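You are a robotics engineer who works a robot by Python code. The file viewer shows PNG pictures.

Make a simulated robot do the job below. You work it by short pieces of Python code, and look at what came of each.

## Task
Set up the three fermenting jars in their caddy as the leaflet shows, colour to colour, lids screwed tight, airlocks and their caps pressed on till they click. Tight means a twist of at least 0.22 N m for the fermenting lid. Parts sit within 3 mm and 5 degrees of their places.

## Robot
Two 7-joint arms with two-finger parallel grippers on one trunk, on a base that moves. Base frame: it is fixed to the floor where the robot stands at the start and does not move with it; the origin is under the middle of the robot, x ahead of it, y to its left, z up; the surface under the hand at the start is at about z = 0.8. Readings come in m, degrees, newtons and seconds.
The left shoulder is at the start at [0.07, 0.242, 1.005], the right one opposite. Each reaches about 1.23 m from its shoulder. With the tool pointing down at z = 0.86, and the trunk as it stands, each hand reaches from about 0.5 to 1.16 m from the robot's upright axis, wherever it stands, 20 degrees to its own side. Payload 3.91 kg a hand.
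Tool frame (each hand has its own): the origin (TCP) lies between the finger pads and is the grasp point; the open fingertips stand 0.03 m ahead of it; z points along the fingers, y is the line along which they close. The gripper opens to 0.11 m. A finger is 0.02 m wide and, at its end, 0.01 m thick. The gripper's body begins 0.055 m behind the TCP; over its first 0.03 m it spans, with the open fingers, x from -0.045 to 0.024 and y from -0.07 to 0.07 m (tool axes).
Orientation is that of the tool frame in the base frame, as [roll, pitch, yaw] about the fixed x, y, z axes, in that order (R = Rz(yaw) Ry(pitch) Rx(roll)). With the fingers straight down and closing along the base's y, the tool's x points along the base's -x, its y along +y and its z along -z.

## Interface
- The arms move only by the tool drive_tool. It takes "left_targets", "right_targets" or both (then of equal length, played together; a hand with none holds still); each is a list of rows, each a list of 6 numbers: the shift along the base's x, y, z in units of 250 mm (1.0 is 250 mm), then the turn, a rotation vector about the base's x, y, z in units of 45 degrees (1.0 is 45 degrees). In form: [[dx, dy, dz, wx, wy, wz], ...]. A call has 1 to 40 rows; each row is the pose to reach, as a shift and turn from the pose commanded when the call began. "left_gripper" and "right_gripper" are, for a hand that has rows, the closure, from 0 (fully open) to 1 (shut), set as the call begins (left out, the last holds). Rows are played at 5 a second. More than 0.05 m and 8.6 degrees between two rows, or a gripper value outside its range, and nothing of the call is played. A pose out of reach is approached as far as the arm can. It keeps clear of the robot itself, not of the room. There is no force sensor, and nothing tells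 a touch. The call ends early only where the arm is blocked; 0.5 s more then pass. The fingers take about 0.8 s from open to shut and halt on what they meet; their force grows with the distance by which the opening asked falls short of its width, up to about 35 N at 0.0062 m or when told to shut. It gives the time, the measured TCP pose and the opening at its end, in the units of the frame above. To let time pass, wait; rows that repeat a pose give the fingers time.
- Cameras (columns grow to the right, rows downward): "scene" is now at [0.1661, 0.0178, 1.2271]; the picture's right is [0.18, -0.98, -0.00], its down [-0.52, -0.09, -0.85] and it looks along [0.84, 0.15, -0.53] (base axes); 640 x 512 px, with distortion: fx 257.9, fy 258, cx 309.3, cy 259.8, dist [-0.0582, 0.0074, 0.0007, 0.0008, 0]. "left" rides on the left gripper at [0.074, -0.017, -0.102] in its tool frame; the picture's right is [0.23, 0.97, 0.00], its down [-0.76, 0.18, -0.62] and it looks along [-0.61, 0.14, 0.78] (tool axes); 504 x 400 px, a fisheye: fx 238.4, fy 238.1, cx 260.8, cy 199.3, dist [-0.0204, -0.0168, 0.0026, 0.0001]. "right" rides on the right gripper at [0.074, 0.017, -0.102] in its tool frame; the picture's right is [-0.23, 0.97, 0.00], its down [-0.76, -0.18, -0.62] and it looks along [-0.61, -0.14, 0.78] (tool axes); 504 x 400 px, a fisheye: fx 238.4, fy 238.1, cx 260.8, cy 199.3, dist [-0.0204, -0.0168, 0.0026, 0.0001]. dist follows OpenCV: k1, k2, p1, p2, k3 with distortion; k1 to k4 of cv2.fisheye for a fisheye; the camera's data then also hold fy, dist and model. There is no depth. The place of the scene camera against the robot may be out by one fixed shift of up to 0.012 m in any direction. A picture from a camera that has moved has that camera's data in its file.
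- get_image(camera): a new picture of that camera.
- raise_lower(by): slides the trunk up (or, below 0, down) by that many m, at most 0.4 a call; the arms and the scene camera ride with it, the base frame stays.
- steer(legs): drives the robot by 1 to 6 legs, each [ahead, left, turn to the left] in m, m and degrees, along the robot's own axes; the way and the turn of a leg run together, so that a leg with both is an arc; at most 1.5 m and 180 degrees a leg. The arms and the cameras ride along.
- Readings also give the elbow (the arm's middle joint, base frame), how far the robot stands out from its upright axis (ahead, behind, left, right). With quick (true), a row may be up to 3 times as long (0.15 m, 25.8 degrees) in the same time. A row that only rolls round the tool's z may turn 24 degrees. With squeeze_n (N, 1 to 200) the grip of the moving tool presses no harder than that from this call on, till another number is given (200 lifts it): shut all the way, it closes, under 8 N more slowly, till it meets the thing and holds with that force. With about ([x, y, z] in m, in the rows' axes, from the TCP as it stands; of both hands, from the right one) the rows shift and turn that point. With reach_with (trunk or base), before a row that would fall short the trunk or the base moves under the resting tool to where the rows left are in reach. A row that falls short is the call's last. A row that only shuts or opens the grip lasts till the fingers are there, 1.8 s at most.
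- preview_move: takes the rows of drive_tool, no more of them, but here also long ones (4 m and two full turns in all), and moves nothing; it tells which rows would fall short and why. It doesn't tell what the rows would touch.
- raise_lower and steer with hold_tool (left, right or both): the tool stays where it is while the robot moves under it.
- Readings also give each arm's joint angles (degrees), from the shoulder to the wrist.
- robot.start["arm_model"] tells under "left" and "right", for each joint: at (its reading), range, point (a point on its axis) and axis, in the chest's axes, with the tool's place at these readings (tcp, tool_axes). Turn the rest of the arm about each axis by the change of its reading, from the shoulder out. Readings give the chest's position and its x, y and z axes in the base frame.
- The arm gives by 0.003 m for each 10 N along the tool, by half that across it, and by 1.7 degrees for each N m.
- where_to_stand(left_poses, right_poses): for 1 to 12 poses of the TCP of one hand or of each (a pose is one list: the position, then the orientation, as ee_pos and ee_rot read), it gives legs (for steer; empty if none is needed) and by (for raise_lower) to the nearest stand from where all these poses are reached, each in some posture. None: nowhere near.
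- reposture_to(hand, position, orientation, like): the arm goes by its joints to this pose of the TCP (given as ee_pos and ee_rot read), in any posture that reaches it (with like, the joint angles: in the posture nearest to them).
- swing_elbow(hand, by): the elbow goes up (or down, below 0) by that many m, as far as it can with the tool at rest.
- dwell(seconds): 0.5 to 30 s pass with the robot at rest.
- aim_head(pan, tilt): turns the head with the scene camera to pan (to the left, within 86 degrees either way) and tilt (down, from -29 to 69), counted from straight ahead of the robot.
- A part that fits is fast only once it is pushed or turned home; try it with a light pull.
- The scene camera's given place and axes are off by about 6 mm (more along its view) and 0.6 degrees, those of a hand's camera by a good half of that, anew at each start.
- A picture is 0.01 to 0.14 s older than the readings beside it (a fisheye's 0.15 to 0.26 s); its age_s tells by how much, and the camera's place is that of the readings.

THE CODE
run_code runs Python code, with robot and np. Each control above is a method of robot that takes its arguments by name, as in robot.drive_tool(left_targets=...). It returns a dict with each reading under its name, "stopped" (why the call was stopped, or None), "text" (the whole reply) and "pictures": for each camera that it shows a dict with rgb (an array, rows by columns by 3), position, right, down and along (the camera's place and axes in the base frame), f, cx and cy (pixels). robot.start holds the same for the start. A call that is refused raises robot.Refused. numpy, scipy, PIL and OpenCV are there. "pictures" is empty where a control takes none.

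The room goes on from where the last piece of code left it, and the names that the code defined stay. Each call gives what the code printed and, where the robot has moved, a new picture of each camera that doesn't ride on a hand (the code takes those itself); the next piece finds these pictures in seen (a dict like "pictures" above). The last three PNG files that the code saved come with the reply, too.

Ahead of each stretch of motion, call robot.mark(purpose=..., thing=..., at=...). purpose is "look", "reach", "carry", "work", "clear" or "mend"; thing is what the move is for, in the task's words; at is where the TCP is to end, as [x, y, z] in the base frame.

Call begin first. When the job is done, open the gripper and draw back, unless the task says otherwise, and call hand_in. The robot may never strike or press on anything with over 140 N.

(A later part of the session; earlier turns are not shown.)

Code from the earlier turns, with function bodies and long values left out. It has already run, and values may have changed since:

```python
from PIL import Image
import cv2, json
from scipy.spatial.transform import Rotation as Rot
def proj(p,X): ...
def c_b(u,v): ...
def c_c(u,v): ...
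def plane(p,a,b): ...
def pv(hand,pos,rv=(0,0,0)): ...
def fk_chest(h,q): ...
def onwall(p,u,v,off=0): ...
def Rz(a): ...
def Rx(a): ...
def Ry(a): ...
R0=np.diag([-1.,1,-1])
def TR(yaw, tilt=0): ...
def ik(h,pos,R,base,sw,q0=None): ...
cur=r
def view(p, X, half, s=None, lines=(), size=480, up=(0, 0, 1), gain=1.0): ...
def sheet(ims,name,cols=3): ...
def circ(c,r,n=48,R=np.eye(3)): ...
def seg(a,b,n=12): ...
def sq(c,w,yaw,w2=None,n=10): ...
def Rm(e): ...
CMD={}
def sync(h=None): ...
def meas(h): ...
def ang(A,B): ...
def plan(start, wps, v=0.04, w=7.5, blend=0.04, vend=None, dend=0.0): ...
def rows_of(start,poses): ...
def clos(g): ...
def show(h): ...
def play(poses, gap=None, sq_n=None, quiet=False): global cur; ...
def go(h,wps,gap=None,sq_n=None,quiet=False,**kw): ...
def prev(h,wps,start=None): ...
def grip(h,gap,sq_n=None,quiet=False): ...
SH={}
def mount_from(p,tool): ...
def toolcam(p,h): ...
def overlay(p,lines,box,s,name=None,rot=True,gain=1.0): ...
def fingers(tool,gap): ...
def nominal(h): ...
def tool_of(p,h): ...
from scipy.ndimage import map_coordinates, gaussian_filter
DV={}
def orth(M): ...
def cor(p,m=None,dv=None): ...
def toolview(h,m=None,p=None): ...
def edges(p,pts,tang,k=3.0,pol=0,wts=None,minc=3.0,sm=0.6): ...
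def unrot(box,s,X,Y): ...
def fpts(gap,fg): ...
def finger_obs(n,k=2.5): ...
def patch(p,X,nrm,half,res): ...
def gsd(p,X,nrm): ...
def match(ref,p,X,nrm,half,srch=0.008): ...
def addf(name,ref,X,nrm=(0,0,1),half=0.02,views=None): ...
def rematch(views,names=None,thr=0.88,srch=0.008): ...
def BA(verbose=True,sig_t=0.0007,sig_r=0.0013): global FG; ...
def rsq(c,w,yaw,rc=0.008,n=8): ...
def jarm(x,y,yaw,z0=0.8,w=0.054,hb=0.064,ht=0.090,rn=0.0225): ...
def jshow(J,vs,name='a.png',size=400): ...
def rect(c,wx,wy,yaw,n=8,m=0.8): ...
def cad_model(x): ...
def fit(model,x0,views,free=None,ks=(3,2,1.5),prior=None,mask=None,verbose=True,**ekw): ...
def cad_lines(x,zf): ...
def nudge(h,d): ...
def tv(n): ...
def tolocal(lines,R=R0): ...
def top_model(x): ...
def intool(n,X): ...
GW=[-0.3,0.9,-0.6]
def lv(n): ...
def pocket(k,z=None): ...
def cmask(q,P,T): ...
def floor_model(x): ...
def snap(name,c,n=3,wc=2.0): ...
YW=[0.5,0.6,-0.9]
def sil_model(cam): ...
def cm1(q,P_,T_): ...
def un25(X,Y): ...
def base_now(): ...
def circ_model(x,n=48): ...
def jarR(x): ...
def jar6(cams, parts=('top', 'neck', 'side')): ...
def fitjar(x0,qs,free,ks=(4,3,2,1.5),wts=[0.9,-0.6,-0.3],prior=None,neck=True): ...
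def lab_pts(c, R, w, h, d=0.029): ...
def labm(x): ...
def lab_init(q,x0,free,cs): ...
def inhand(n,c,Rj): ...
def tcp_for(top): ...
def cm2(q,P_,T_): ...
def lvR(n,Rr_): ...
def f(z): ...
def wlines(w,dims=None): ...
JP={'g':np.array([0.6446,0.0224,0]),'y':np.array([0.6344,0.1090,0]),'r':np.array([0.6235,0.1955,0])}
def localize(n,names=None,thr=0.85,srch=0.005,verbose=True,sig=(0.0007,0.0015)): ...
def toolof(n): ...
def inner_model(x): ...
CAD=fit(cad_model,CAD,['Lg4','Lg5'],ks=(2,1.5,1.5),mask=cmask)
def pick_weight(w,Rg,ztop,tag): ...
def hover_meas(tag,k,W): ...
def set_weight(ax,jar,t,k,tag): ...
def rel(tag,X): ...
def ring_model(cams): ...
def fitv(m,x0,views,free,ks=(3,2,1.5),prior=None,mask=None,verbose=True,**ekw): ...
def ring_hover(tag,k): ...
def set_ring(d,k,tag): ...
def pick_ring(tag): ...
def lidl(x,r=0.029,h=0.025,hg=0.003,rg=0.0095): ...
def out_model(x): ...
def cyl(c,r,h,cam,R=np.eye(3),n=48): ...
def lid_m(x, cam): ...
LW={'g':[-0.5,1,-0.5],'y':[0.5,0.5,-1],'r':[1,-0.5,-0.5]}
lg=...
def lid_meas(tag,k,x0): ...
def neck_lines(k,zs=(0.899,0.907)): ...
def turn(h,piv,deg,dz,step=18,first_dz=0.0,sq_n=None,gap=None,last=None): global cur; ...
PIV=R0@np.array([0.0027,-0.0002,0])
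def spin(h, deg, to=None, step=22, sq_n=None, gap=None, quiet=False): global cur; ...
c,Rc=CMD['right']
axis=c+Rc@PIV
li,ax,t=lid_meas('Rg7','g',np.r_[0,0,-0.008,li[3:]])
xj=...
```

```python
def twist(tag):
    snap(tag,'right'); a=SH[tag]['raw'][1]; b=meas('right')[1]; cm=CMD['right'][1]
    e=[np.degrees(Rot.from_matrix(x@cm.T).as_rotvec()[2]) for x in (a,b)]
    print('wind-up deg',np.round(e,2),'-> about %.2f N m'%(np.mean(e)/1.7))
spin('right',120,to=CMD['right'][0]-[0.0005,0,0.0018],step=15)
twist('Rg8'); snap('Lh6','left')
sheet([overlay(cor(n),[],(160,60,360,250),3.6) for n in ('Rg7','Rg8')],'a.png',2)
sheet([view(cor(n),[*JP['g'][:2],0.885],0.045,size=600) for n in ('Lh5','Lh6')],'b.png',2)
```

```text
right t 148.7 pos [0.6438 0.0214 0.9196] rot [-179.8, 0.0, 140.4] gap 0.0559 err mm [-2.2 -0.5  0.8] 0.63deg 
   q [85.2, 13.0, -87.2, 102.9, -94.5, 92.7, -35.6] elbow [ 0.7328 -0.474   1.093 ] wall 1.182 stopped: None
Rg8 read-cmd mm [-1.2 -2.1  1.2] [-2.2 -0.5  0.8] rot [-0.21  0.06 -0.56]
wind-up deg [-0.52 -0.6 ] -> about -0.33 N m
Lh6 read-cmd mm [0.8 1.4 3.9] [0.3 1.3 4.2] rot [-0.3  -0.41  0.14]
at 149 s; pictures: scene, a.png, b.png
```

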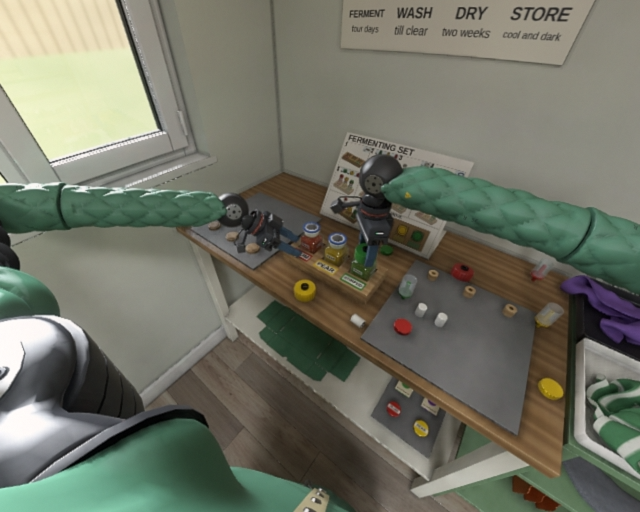

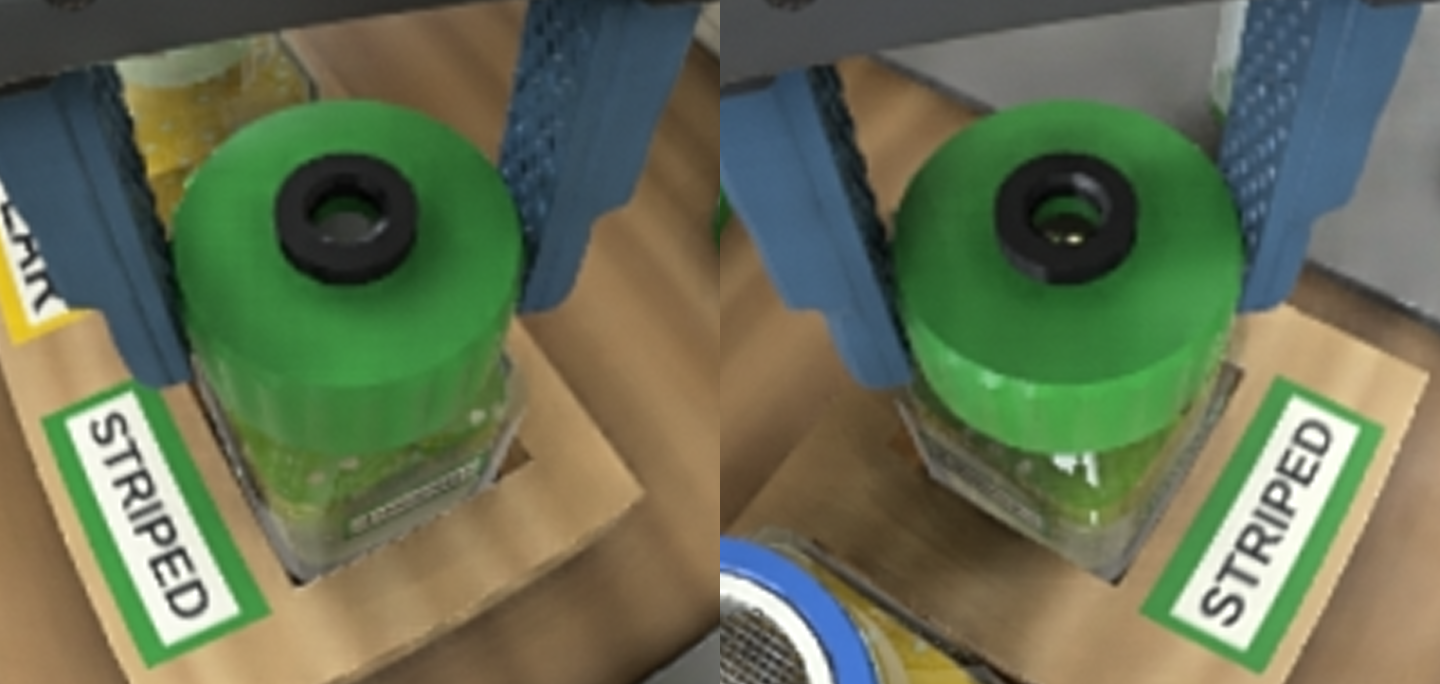

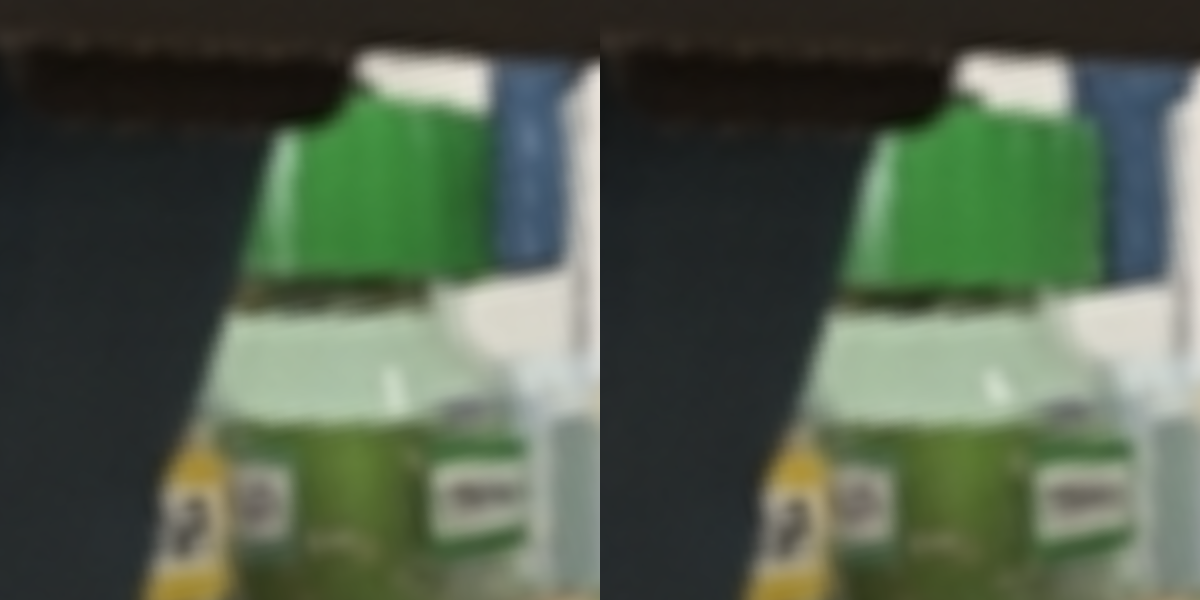

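```python
def flex(h,q=None,rot=None):
    q=q or cur[h+'_joint angles']; Rr_=Rm(rot or cur[h+'_ee_rot']); Cc=orth(np.array(cur['chest axes']).T)
    _,Rf,_,_=fk_chest(h,q); return np.degrees(Rot.from_matrix(Rr_@orth(Cc@Rf).T).as_rotvec())
for q_,r__ in [([87.3,13.1,-86.8,103.5,-92.6,93.0,-159.5],[-179.8,0.0,-95.1]),([82.8,12.4,-84.5,102.4,-96.2,95.6,-0.6],[-179.8,0.5,105.0]),([79.1,12.7,-80.3,103.1,-99.2,98.8,162.7],[-180,0.3,-59.0]),([87.4,13.0,-89.4,103.0,-92.9,90.4,-156.0],[-179.8,0.0,-98.8]),([87.4,13.1,-89.3,102.9,-92.7,90.5,-156.2],[179.8,-0.2,-99.0]),([85.2,13.0,-87.2,102.9,-94.5,92.7,-35.6],[-179.8,0,140.4])]: print(flex('right',q_,r__).round(2))
spin('right',100,to=CMD['right'][0]-[0,0,0.0011],step=10)
twist('Rg9'); snap('Lh7','left'); print(flex('right').round(2))
sheet([overlay(cor(n),[],(160,60,360,250),3.6) for n in ('Rg8','Rg9')],'a.png',2)
sheet([view(cor(n),[*JP['g'][:2],0.885],0.045,size=600) for n in ('Lh6','Lh7')],'b.png',2)
```

```text
[-0.12  0.64 -0.01]
[-0.12  0.53 -0.14]
[-0.2   0.62 -0.18]
[-0.13  0.42  0.06]
[-0.2   0.68 -0.14]
[-0.05  0.68 -0.04]
right t 151.0 pos [0.6443 0.0215 0.9187] rot [179.9, 0.1, 41.0] gap 0.0561 err mm [-1.7 -0.4  1. ] 0.14deg 
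   q [82.6, 12.9, -84.4, 102.9, -96.5, 95.3, 63.7] elbow [ 0.7282 -0.4748  1.0733] wall 1.182 stopped: None
Rg9 read-cmd mm [-1.1 -1.7  0.8] [-1.7 -0.4  1. ] rot [-0.14  0.02 -0.05]
wind-up deg [-0.11  0.  ] -> about -0.03 N m
Lh7 read-cmd mm [0.7 1.5 3.9] [0.2 1.4 4.2] rot [-0.33 -0.39  0.11]
[-0.13  0.54  0.2 ]
at 151 s; pictures: scene, a.png, b.png
```

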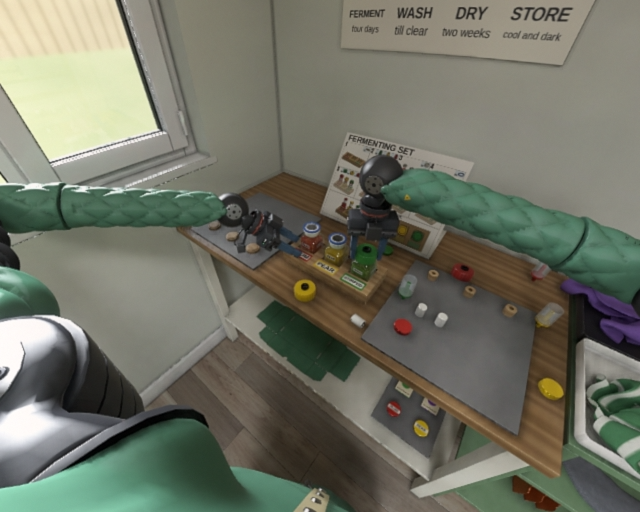

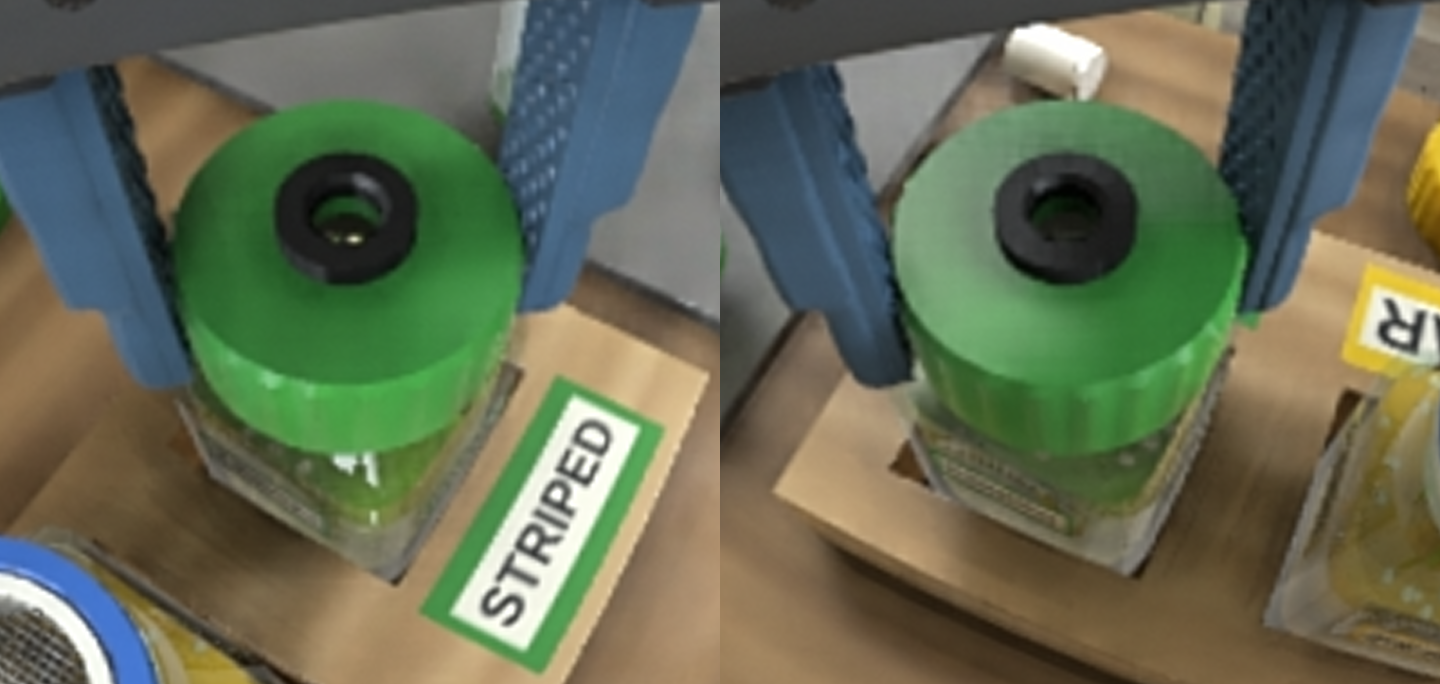

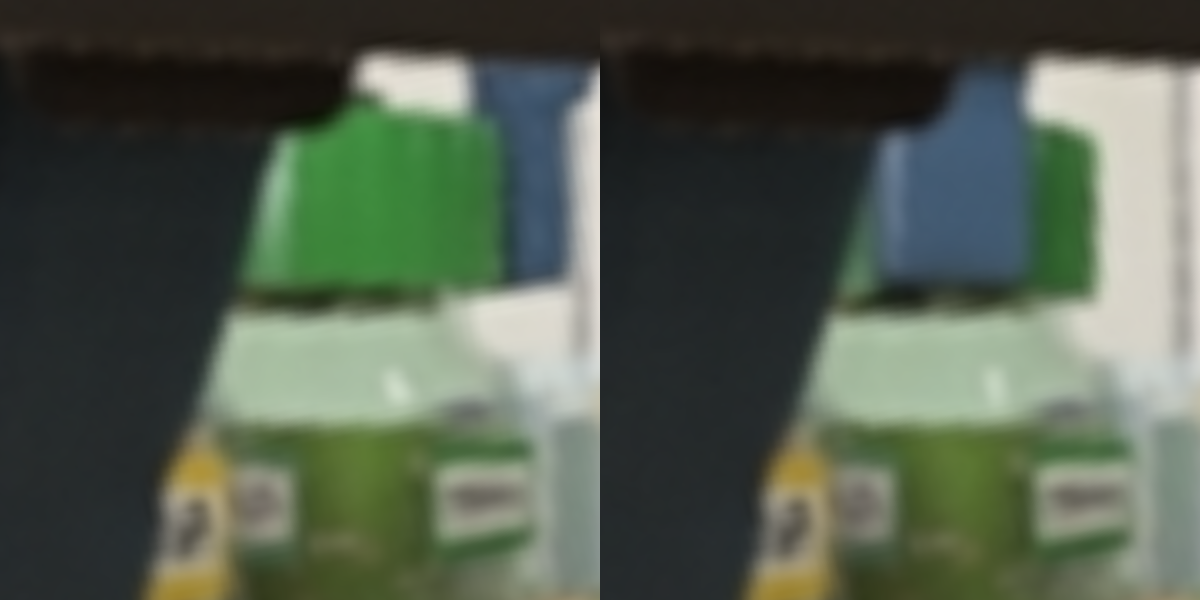

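```python
def twist(tag):
    snap(tag,'right'); a=SH[tag]['raw'][1]; b=meas('right')[1]; cm=CMD['right'][1]
    e=[np.degrees(Rot.from_matrix(x@cm.T).as_rotvec()[2]) for x in (a,b)]
    f=flex('right')[2]; print('behind cmd deg',np.round(e,2),'flex',np.round([f+e[0]-e[1],f],2),'gap',cur['right_finger_gap'])
spin('right',45,to=CMD['right'][0]-[0,0,0.0004],step=7.5)
twist('Rg10'); snap('Lh8','left')
sheet([overlay(cor(n),[],(160,60,360,250),3.6) for n in ('Rg9','Rg10')],'a.png',2)
sheet([view(cor(n),[*JP['g'][:2],0.885],0.045,size=600) for n in ('Lh7','Lh8')],'b.png',2)
```

```text
right t 152.6 pos [0.6435 0.0214 0.9191] rot [179.9, 0.1, -3.7] gap 0.0567 err mm [-2.5 -0.5  1.8] 0.33deg 
   q [81.0, 12.7, -82.8, 103.0, -97.7, 96.8, 108.0] elbow [ 0.7255 -0.4751  1.057 ] wall 1.182 stopped: None
Rg10 read-cmd mm [-1.  -1.3  0.4] [-2.5 -0.5  1.8] rot [-0.07  0.08  0.33]
behind cmd deg [0.36 0.3 ] flex [-0.06 -0.13] gap 0.0567
Lh8 read-cmd mm [0.8 1.3 4. ] [0.3 1.2 4.2] rot [-0.29 -0.4   0.14]
at 153 s; pictures: scene, a.png, b.png
```

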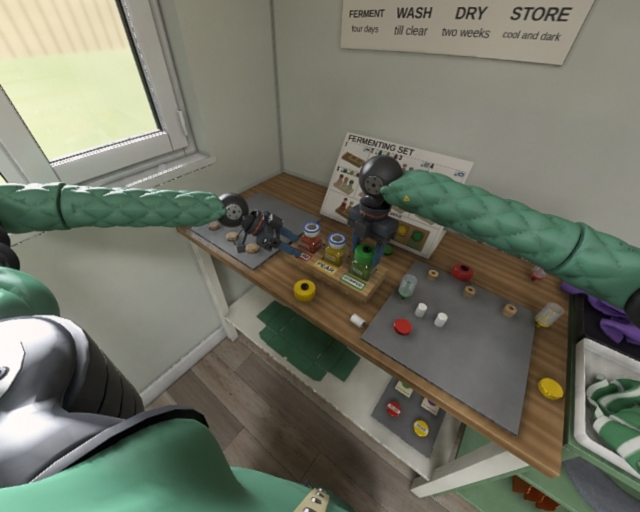

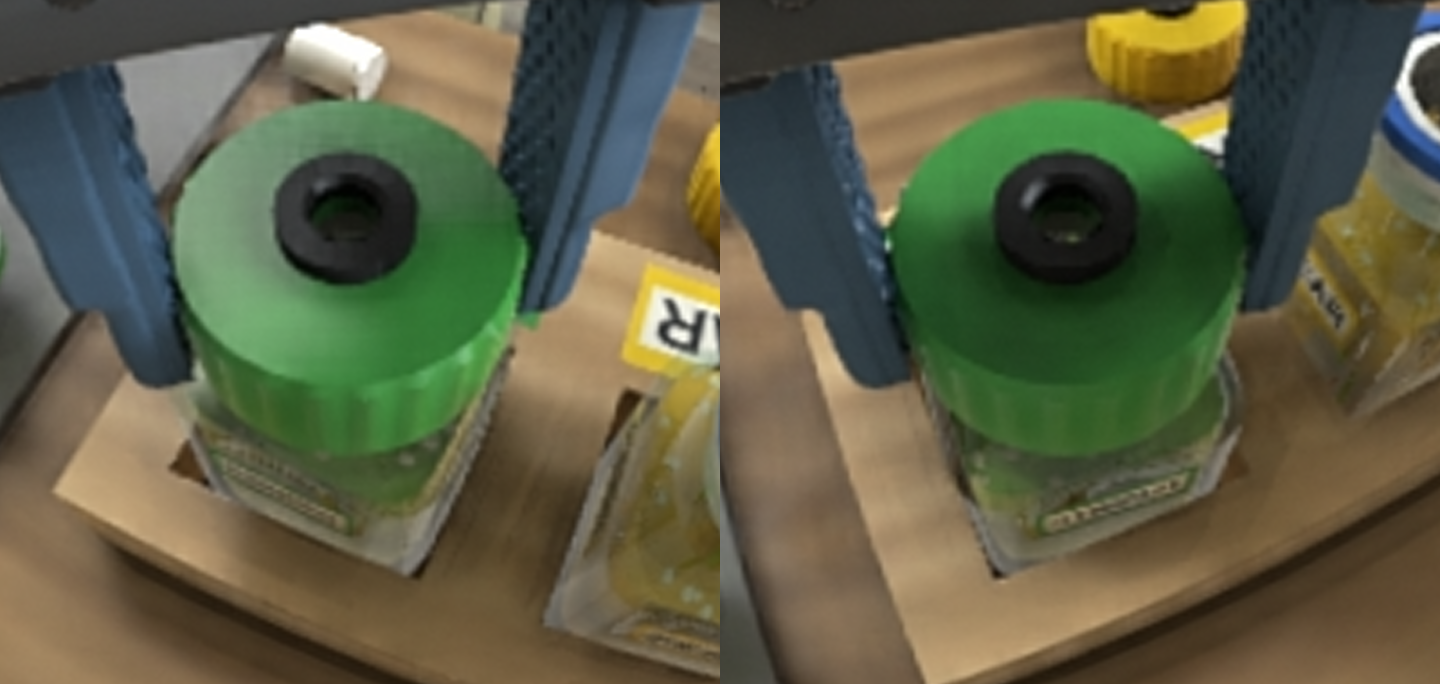

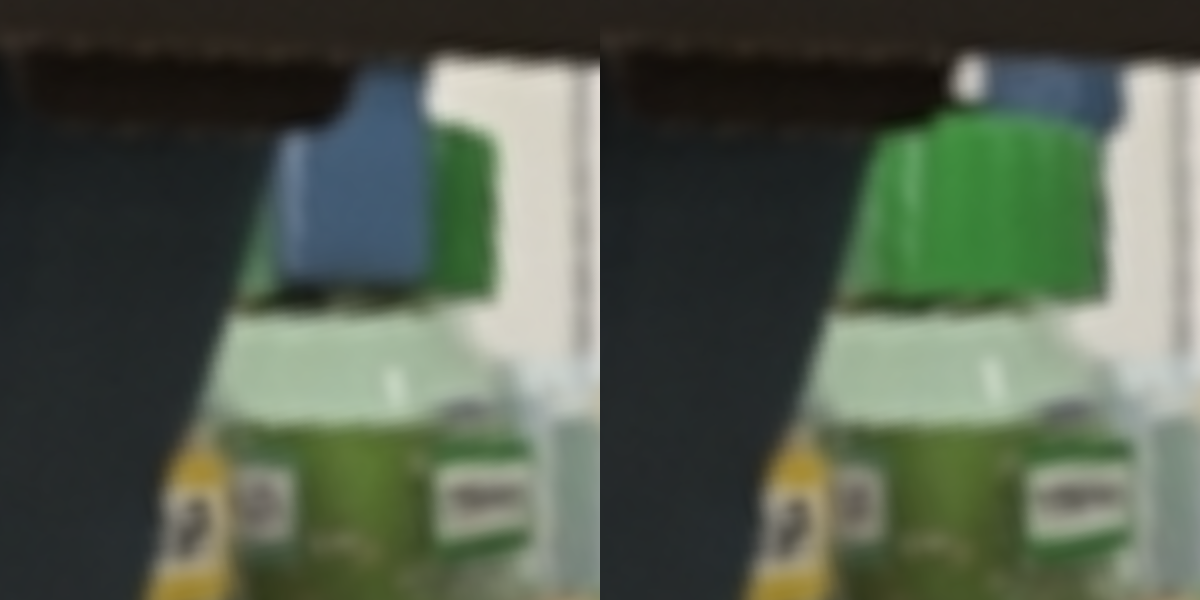

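```python
spin('right',10,step=2.5,sq_n=24,gap=0.0)
twist('Rg11'); snap('Lh9','left')
def unwrap(n,li_,rr=0.0277,zs=(-0.004,-0.02),res=0.25):
    q=lv(n); an=np.radians(np.arange(125,235,res)); z=np.linspace(zs[0],zs[1],40)
    A,Z=np.meshgrid(an,z); uv=proj(q,np.stack([li_[0]+rr*np.cos(A).ravel(),li_[1]+rr*np.sin(A).ravel(),li_[2]+Z.ravel()],1)).astype(np.float32)
    im=cv2.remap(q['rgb'].astype(np.float32),uv[:,0].reshape(A.shape),uv[:,1].reshape(A.shape),cv2.INTER_CUBIC).mean(-1)
    im=im/gaussian_filter(im,(0,30)); return np.clip(128+(im-1)*900,0,255).astype(np.uint8)
a=np.vstack([cv2.resize(unwrap(n,li),None,fx=3,fy=2.5) for n in ('Rg7','Rg8','Rg9','Rg10','Rg11')]); Image.fromarray(a).save('a.png')
sheet([view(cor(n),[*JP['g'][:2],0.885],0.045,size=600) for n in ('Lh8','Lh9')],'b.png',2)
```

```text
right t 153.7 pos [0.6436 0.0216 0.9189] rot [179.9, -0.1, -13.5] gap 0.056 err mm [-2.4 -0.3  1.6] 0.52deg 
   q [80.7, 12.6, -82.5, 102.9, -98.0, 97.3, 117.9] elbow [ 0.7272 -0.4719  1.0545] wall 1.179 stopped: None
Rg11 read-cmd mm [-0.6 -2.9  0.6] [-2.4 -0.3  1.6] rot [-0.18 -0.06  0.47]
behind cmd deg [0.43 0.5 ] flex [-0.01  0.05] gap 0.056
Lh9 read-cmd mm [0.8 1.4 4. ] [0.3 1.3 4.2] rot [-0.3  -0.4   0.14]
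at 154 s; pictures: scene, a.png, b.png
```

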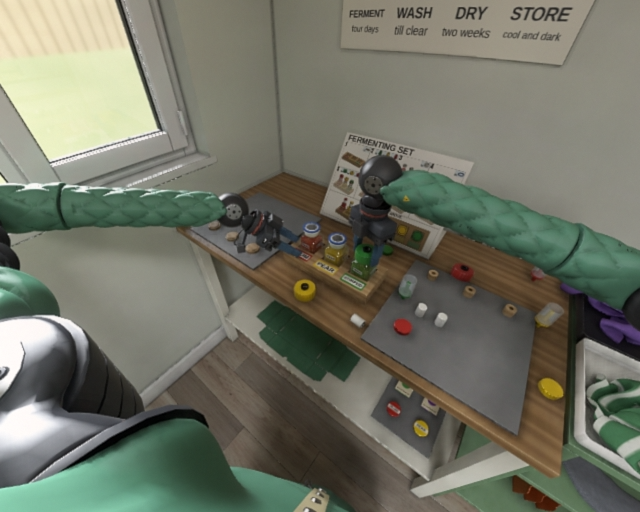

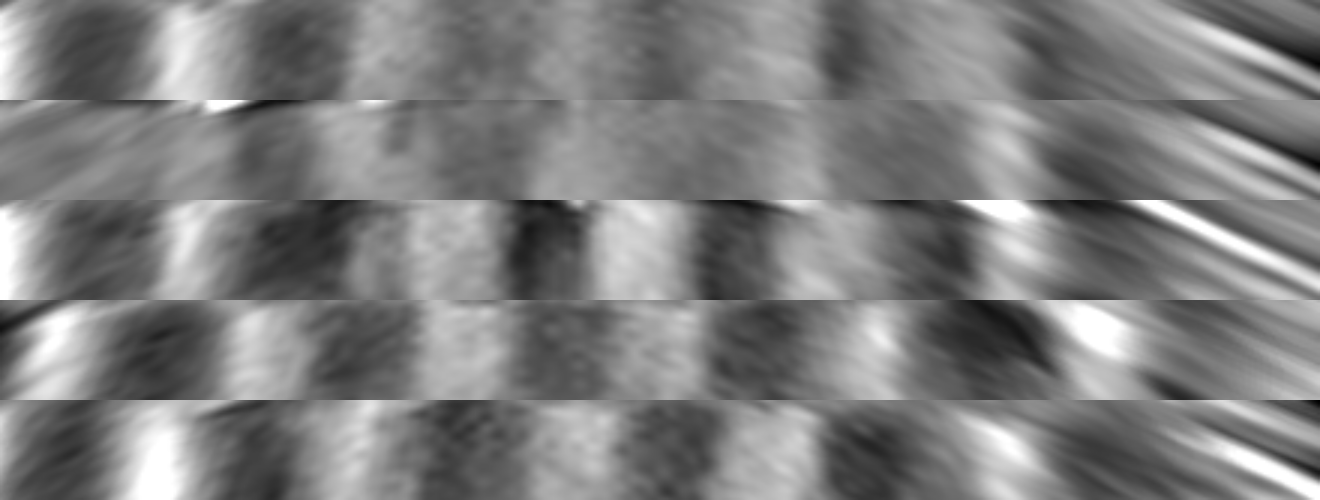

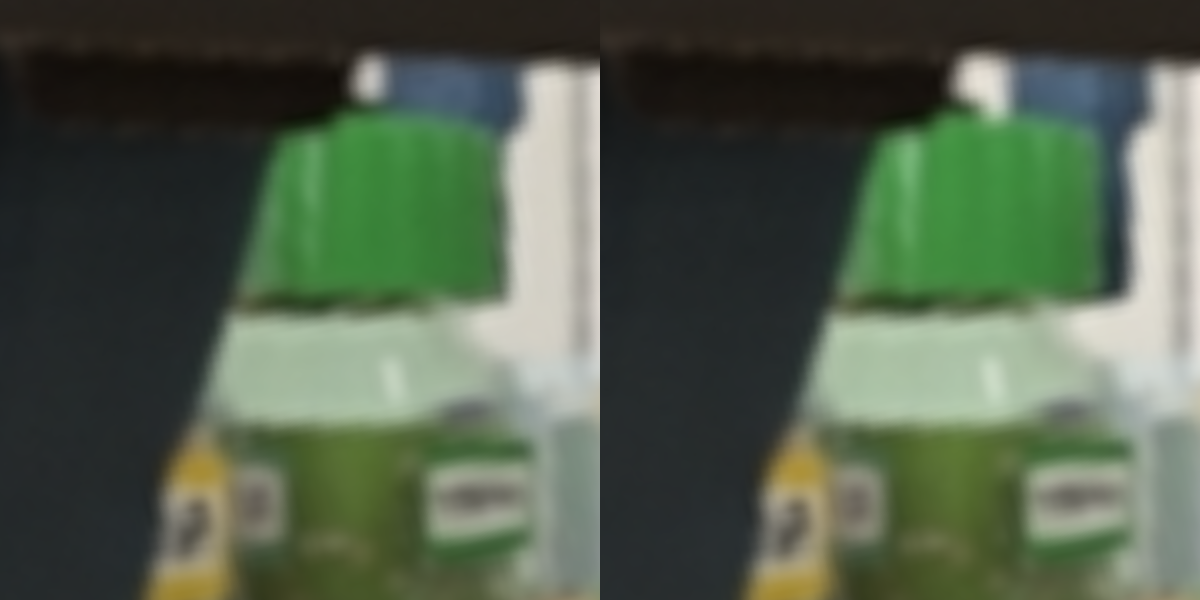

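```python
spin('right',12,step=3,sq_n=200,gap=0.0)
twist('Rg12'); snap('Lh10','left')
a=np.vstack([cv2.resize(unwrap(n,li),None,fx=3,fy=2.5) for n in ('Rg10','Rg11','Rg12')]); Image.fromarray(a).save('a.png')
sheet([view(cor(n),[*JP['g'][:2],0.885],0.045,size=480) for n in ('Lh8','Lh9','Lh10')],'b.png',3)
overlay(cor('Rg12'),[],(160,60,360,250),4,'c.png',gain=1.3)
```

```text
right t 154.8 pos [0.6443 0.0228 0.917 ] rot [179.9, 0.0, -24.0] gap 0.0555 err mm [-1.7  0.9 -0.3] 2.00deg 
   q [80.2, 12.5, -82.0, 103.0, -98.3, 97.6, 128.4] elbow [ 0.7234 -0.4702  1.0518] wall 1.177 stopped: None
Rg12 read-cmd mm [-2.  -0.6 -0. ] [-1.7  0.9 -0.3] rot [-0.09  0.03  1.96]
behind cmd deg [1.92 2.  ] flex [-0.11 -0.03] gap 0.0555
Lh10 read-cmd mm [0.7 1.5 3.9] [0.2 1.4 4.2] rot [-0.3  -0.41  0.14]
at 155 s; pictures: scene, a.png, b.png, c.png
```

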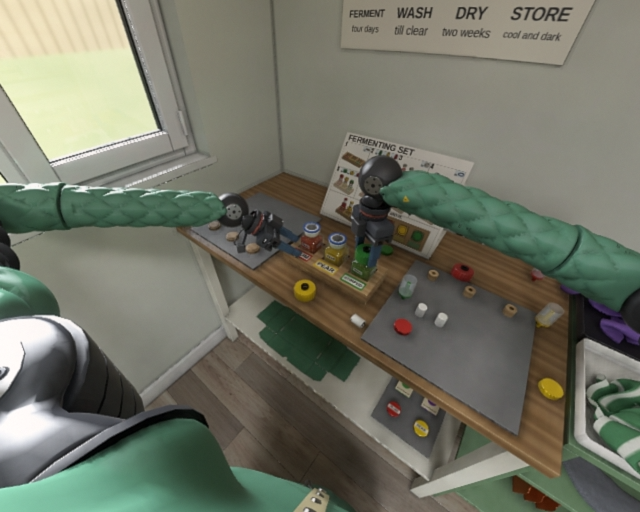

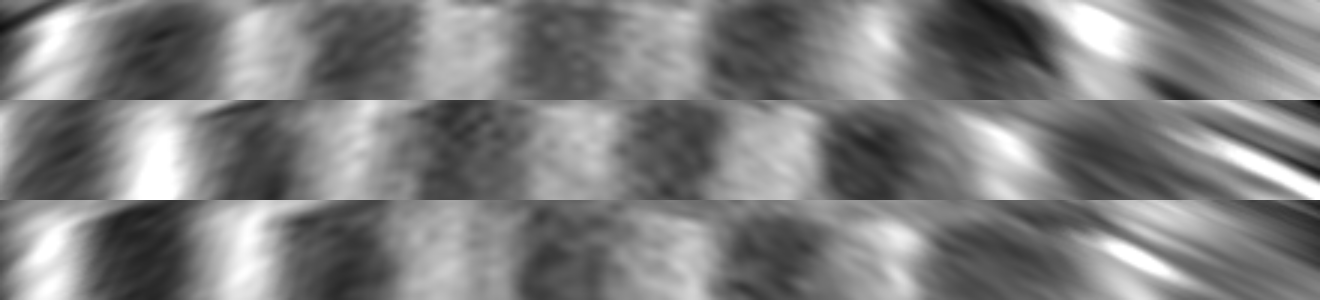

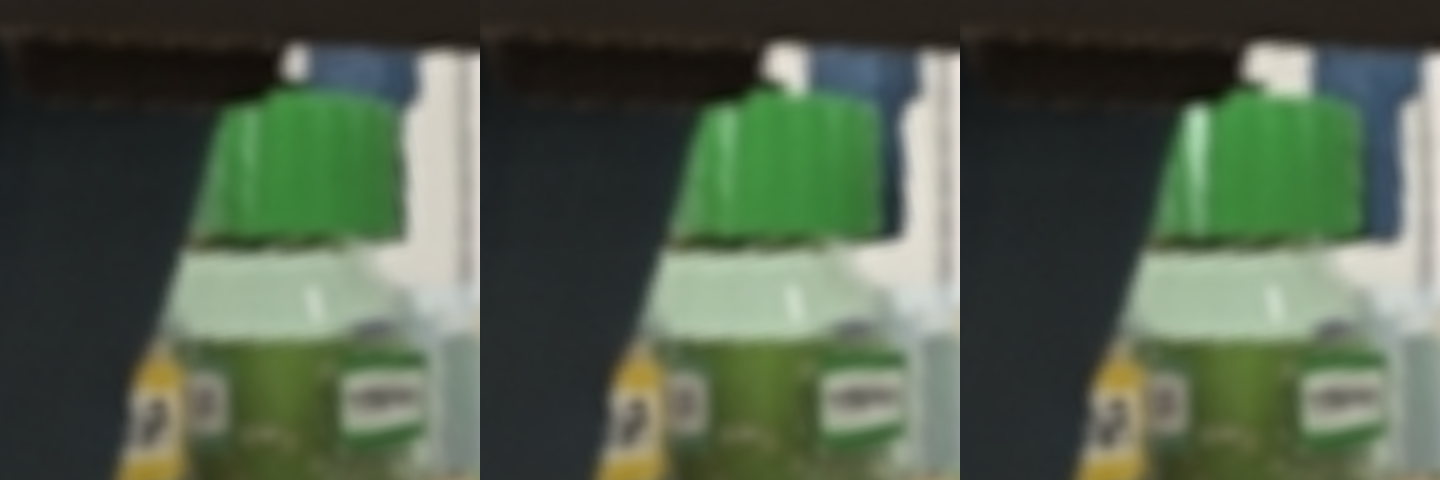

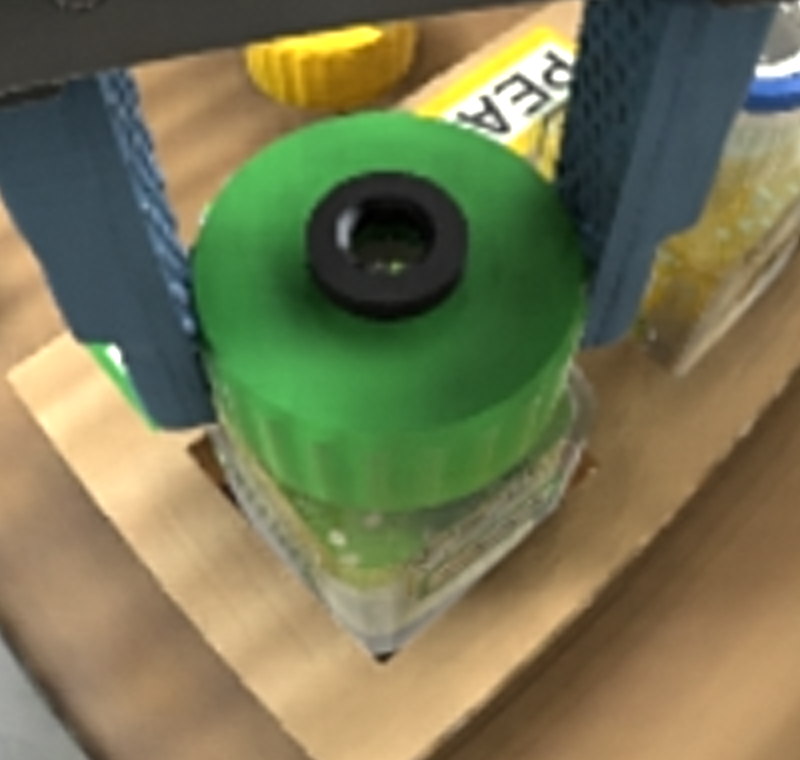

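```python
DV.pop('Lh10',None)
for n in ('Lh1','Lh10'):
    localize(n,['cl','lab','lf','yl'],thr=0.75,sig=(0.002,0.003))
def lab2(faces):
    def m(x):
        o=[lab_pts([x[0],x[1],x[3]],Rz(x[2]+f),0.0292,0.0101) for f in faces]
        return np.vstack([a for a,_ in o]),np.vstack([b for _,b in o])
    return m
ims=[]
for n,y0 in (('Lh1',7),('Lh10',2)):
    x=fit(lab2([0,-90]),[*JP['g'][:2],y0,0.858],[n],free=[0,1,2,3],ks=(2,1.5,1),wts=[0,0,1],minc=3,sm=0.4,prior={0:(JP['g'][0],0.001),1:(JP['g'][1],0.001)})
    ims.append(view(cor(n),[*JP['g'][:2],0.86],0.045,size=480,lines=[lab2([0,-90])(x)[0]]))
localize('Rg12',['cl','lab','yl'],thr=0.75,sig=(0.002,0.004))
x=fit(lab2([180]),[*JP['g'][:2],2,0.858],['Rg12'],free=[0,1,2,3],ks=(2,1.5,1),wts=[0,0,1],minc=3,sm=0.4,prior={0:(JP['g'][0],0.001),1:(JP['g'][1],0.001),3:(0.858,0.0005)})
ims.append(view(cor('Rg12'),[*JP['g'][:2],0.86],0.055,size=480,lines=[lab2([180])(x)[0],(cad_model(CAD)[0],(0,255,255))],gain=1.3))
sheet(ims,'a.png',3)
d=np.abs(SH['Lh1']['rgb']/SH['Lh1']['rgb'].mean()-SH['Lh10']['rgb']/SH['Lh10']['rgb'].mean())*300
Image.fromarray(np.clip(d[20:280,60:460],0,255).astype(np.uint8)).rotate(180).resize((1200,780)).save('b.png')
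```

```text
Lh1 ['lf00', 'lf41'] dv [ 0.3  1.2 -0.1] [-0.35 -0.05  0.12] rms px 0.08
Lh10 ['lf00', 'lf21', 'lf41'] dv [ 1.5  0.7 -0.6] [-0.68 -0.05  0.24] rms px 0.15
[0.645  0.0219 6.0514 0.8577] n [65] med px 0.12
[0.6446 0.0219 0.8331 0.8588] n [67] med px 0.18
Rg12 ['cly2'] dv [-2.4 -2.9 -0.4] [-0.11  0.08  0.14] rms px 0.02
[0.6438 0.023  4.4737 0.858 ] n [33] med px 0.24
at 155 s; pictures: a.png, b.png
```

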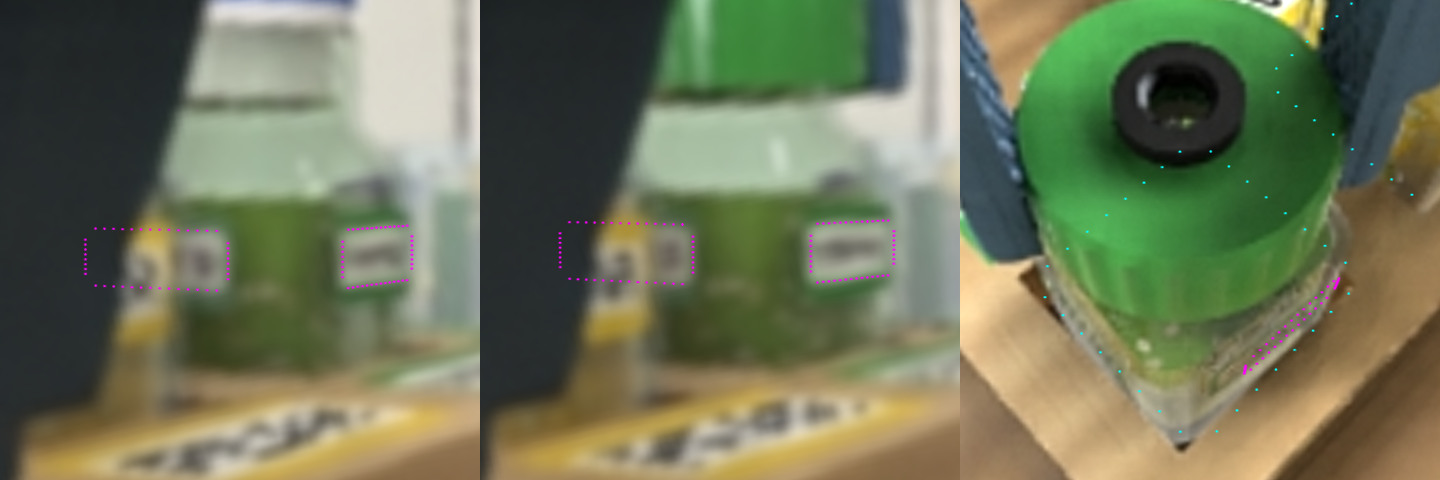

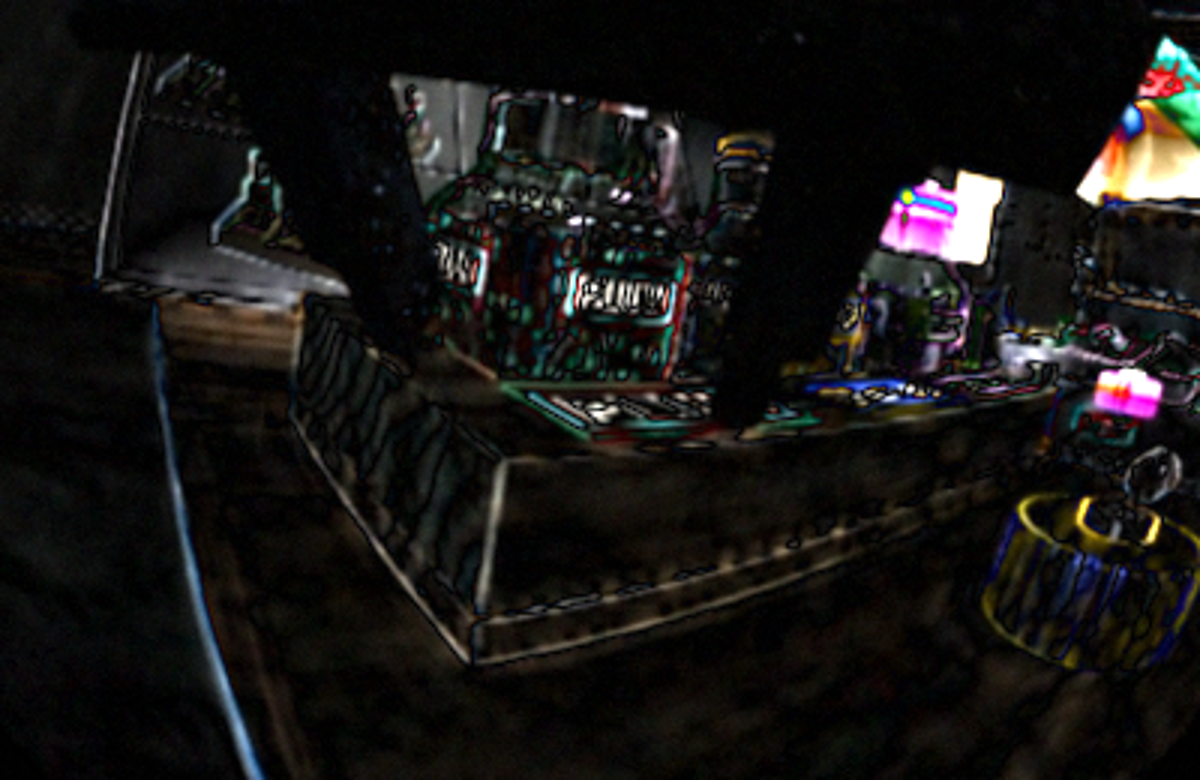

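```python
spin('right',-6.5,step=2.2)
twist('Rg13'); snap('Lh11','left'); DV['Lh11']=DV['Lh10']
x=fit(lab2([0,-90]),[*JP['g'][:2],5.5,0.8588],['Lh11'],free=[0,1,2,3],ks=(2,1.5,1),wts=[0,0,1],minc=3,sm=0.4,prior={0:(JP['g'][0],0.001),1:(JP['g'][1],0.001)})
sheet([view(cor(n),[*JP['g'][:2],0.875],0.045,size=480,lines=[lab2([0,-90])(x)[0]]) for n in ('Lh1','Lh10','Lh11')],'a.png',3)
```

```text
right t 155.8 pos [0.6438 0.0222 0.9171] rot [180.0, 0.3, -19.3] gap 0.0553 err mm [-2.2  0.3 -0.2] 0.36deg 
   q [80.4, 12.6, -82.1, 102.9, -98.1, 97.3, 123.7] elbow [ 0.7258 -0.4752  1.0518] wall 1.182 stopped: None
Rg13 read-cmd mm [-0.5 -0.4 -0.8] [-2.2  0.3 -0.2] rot [0.09 0.27 0.1 ]
behind cmd deg [0.  0.2] flex [-0.07  0.13] gap 0.0553
Lh11 read-cmd mm [0.9 1.5 3.9] [0.3 1.5 4.2] rot [-0.33 -0.39  0.1 ]
[0.6456 0.0221 4.4222 0.8588] n [66] med px 0.12
at 156 s; pictures: scene, a.png
```

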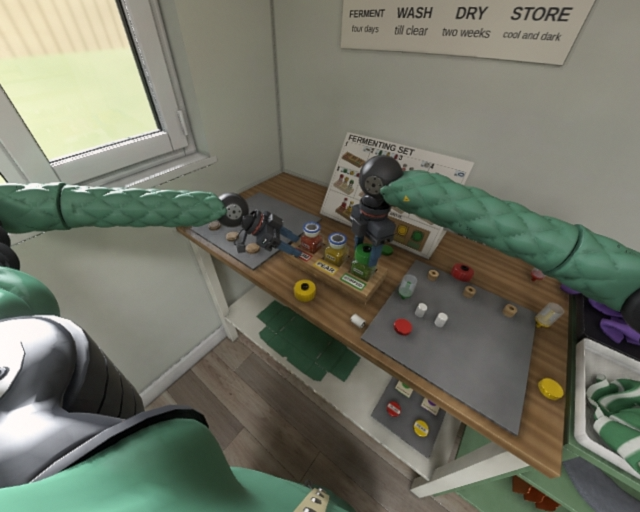

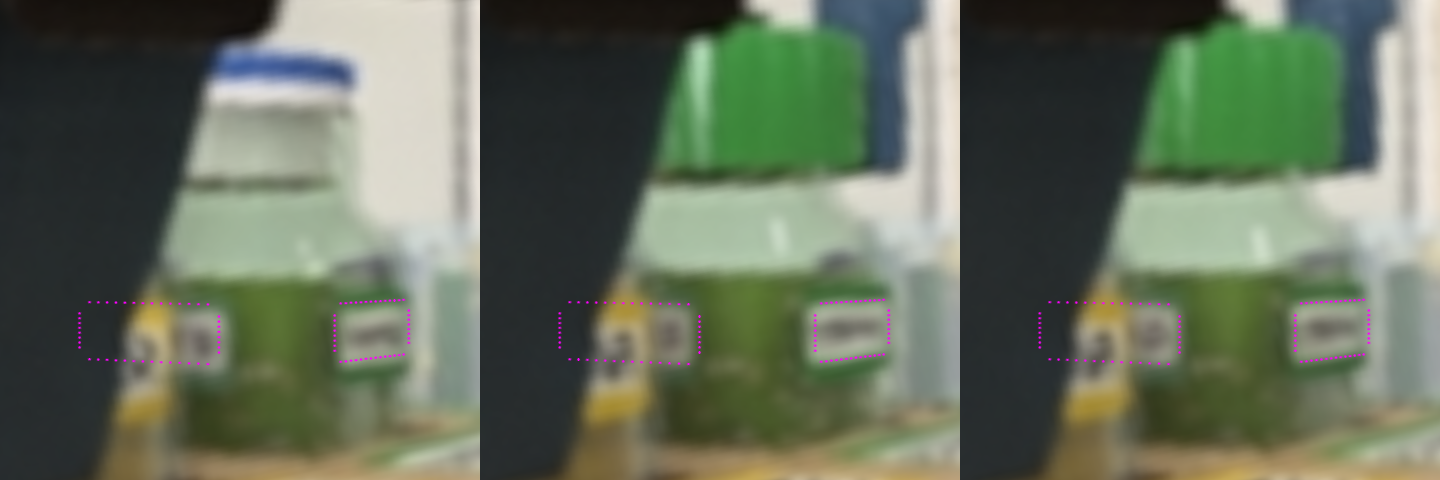

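```python
robot.mark(purpose='clear',thing='green fermenting lid',at=list(CMD['right'][0]+[0,0,0.04]))
grip('right',0.066,quiet=True)
nudge('right',[-1.3,-0.2,0])
c,Rc=CMD['right']; y0=np.degrees(np.arctan2(-Rc[1,0],-Rc[0,0]))-360; print(y0)
X=np.array([0.5001,0.0994,0]); Rs=TR(88)
robot.mark(purpose='reach',thing='yellow fermenting lid',at=[X[0],X[1],0.8325])
wp=[(c+[0,0,0.05],TR(y0+15)),([0.58,0.035,0.975],TR(y0+140)),([X[0],X[1]-0.005,0.96],TR(80)),(X+[0,0,0.90],Rs),(X+[0,0,0.8325],Rs)]
prev('right',wp)
go('right',wp,blend=[0.02,0.04,0.04,0.02],w=8.3,vend=0.006)
grip('right',0.0,sq_n=25)
snap('Ry1','right')
li=fitv(lid_m,np.r_[0,0,-0.009,lg[3:]],[lv('Ry1')],[0,1,2],ks=(5,3,2,1.5),wts=LW['y'],pol=1,minc=3)
overlay(lv('Ry1'),[lid_m(li,lv('Ry1')['position'])[0]],(100,30,440,290),3.5,'a.png')
```

```text
-199.5
right hand would fall short: row 3, 4, 5 (row 3: the arm would meet the robot's body; short by 0.009 m and 19.0 degrees; another posture of the arm reaches the last pose; with reach_with the robot looks for a place from which the rows are in reach)
right t 164.7 pos [0.4997 0.0994 0.8322] rot [179.9, -0.1, -91.9] gap 0.0661 err mm [-0.4  0.  -0.3] 0.17deg 
   q [81.0, 0.5, -93.9, 103.4, -100.0, 88.1, -149.5] elbow [ 0.7011 -0.3608  1.0493] wall 1.066 stopped: None
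right t 166.1 pos [0.4989 0.0982 0.8317] rot [-180.0, -0.1, -92.0] gap 0.0559 err mm [-1.2 -1.2 -0.8] 0.10deg 
   q [81.0, 0.6, -94.0, 103.6, -100.1, 88.1, -149.4] elbow [ 0.7001 -0.3611  1.05  ] wall 1.066 stopped: None
Ry1 read-cmd mm [ 0.1 -2.2 -2.5] [-1.2 -1.2 -0.8] rot [-0.14  0.03  0.06]
[-0.0006  0.     -0.0071  0.0277  0.0252  0.0108  0.0045  0.      0.    ] n [80] med px 0.39
at 166 s; pictures: scene, a.png
```

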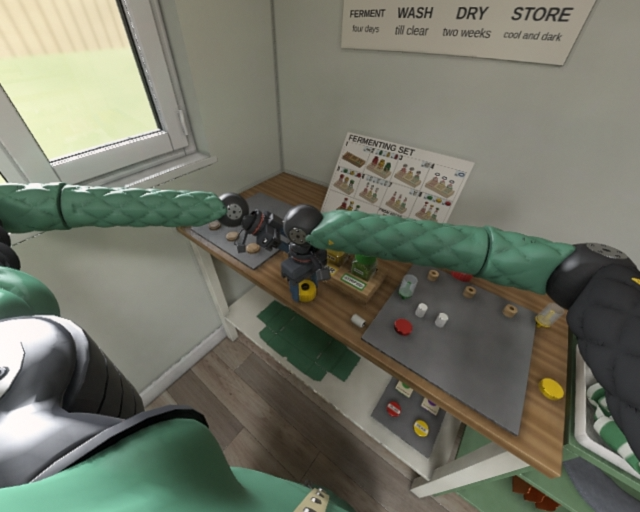

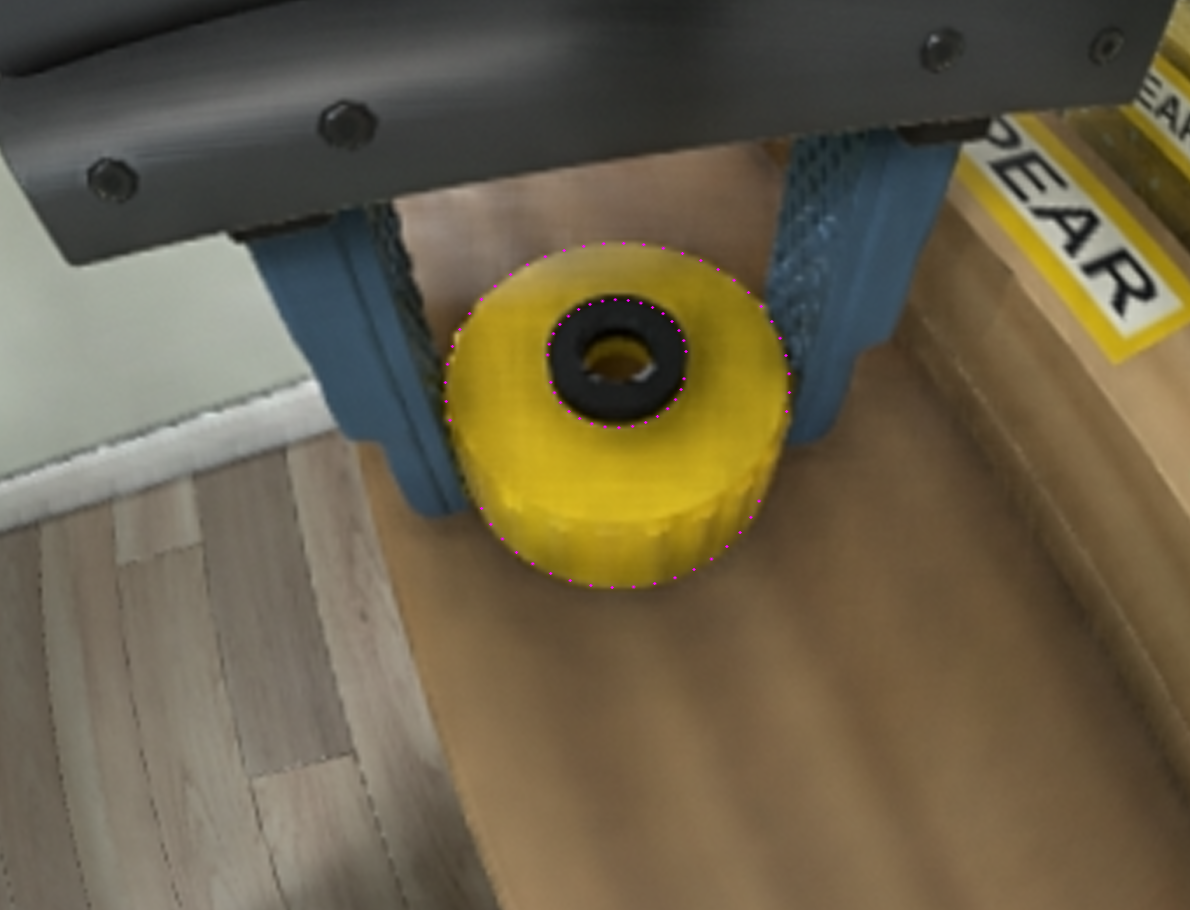

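```python
c=CMD['right'][0]; JP['y']=np.array([0.6345,0.1089,0]); P=JP['y']-Rz(88)@[li[0],li[1],0]
robot.mark(purpose='carry',thing='yellow fermenting lid',at=[P[0],P[1],0.924])
go('right',[(c+[0,0,0.135],Rs),([P[0],P[1],0.967],Rs),([P[0],P[1],0.946],Rs)],blend=[0.055,0.02],vend=0.004)
snap('Ry2','right'); localize('Ry2',['cl','lab','lf','b1'],sig=(0.0015,0.002))
li,ax,t=lid_meas('Ry2','y',li)
q=cor('Ry2')
xj=fit(top_model,[*JP['y'][:2],6.9,0.869,0.0513,0.0102],['Ry2'],free=[0,1,2,3],ks=(2,1.5),wts=YW,pol=1,minc=2,prior={3:(0.869,0.0003)},mask=lambda q,P_,T_: proj(q,P_)[:,1]<128)
overlay(q,[cad_model(CAD)[0],(top_model(xj)[0],(0,0,255)),(circ([*JP['y'][:2],0.8995],0.024),(0,255,255)),(circ([*JP['r'][:2],0.907],0.024),(0,255,255)),(lid_m(np.r_[ax,li[3:]],q['position'])[0],(255,0,0))],(160,20,380,250),4.5,'a.png')
```

```text
right t 168.5 pos [0.6324 0.1113 0.9439] rot [-180.0, -0.1, -92.0] gap 0.0559 err mm [-2.2  1.8 -2.1] 0.10deg 
   q [87.2, 3.6, -86.8, 93.0, -93.0, 93.0, -163.7] elbow [ 0.715  -0.3865  1.1157] wall 1.093 stopped: None
Ry2 read-cmd mm [ 0.1  1.6 -1.4] [-2.2  1.8 -2.1] rot [-0.08  0.05  0.03]
Ry2 ['lf10', 'lf20', 'lf21', 'lab20', 'lab21', 'lab31', 'cly0', 'cly1', 'cly2', 'cly3', 'clg2', 'clg3'] dv [ 0.2 -0.7  0. ] [0.08 0.09 0.01] rms px 0.11
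[-0.0003 -0.0002 -0.0073  0.0277  0.0252  0.0108  0.0045  0.      0.    ] n [80] med px 0.42
tool [0.634  0.1097 0.9452] cmd [0.6346 0.1095 0.946 ] lid top [0.6342 0.1094 0.9379] jar [0.6345 0.1089 0.    ]
[0.6348 0.1087 6.7981 0.869  0.0513 0.0102] n [21] med px 0.08
at 168 s; pictures: scene, a.png
```

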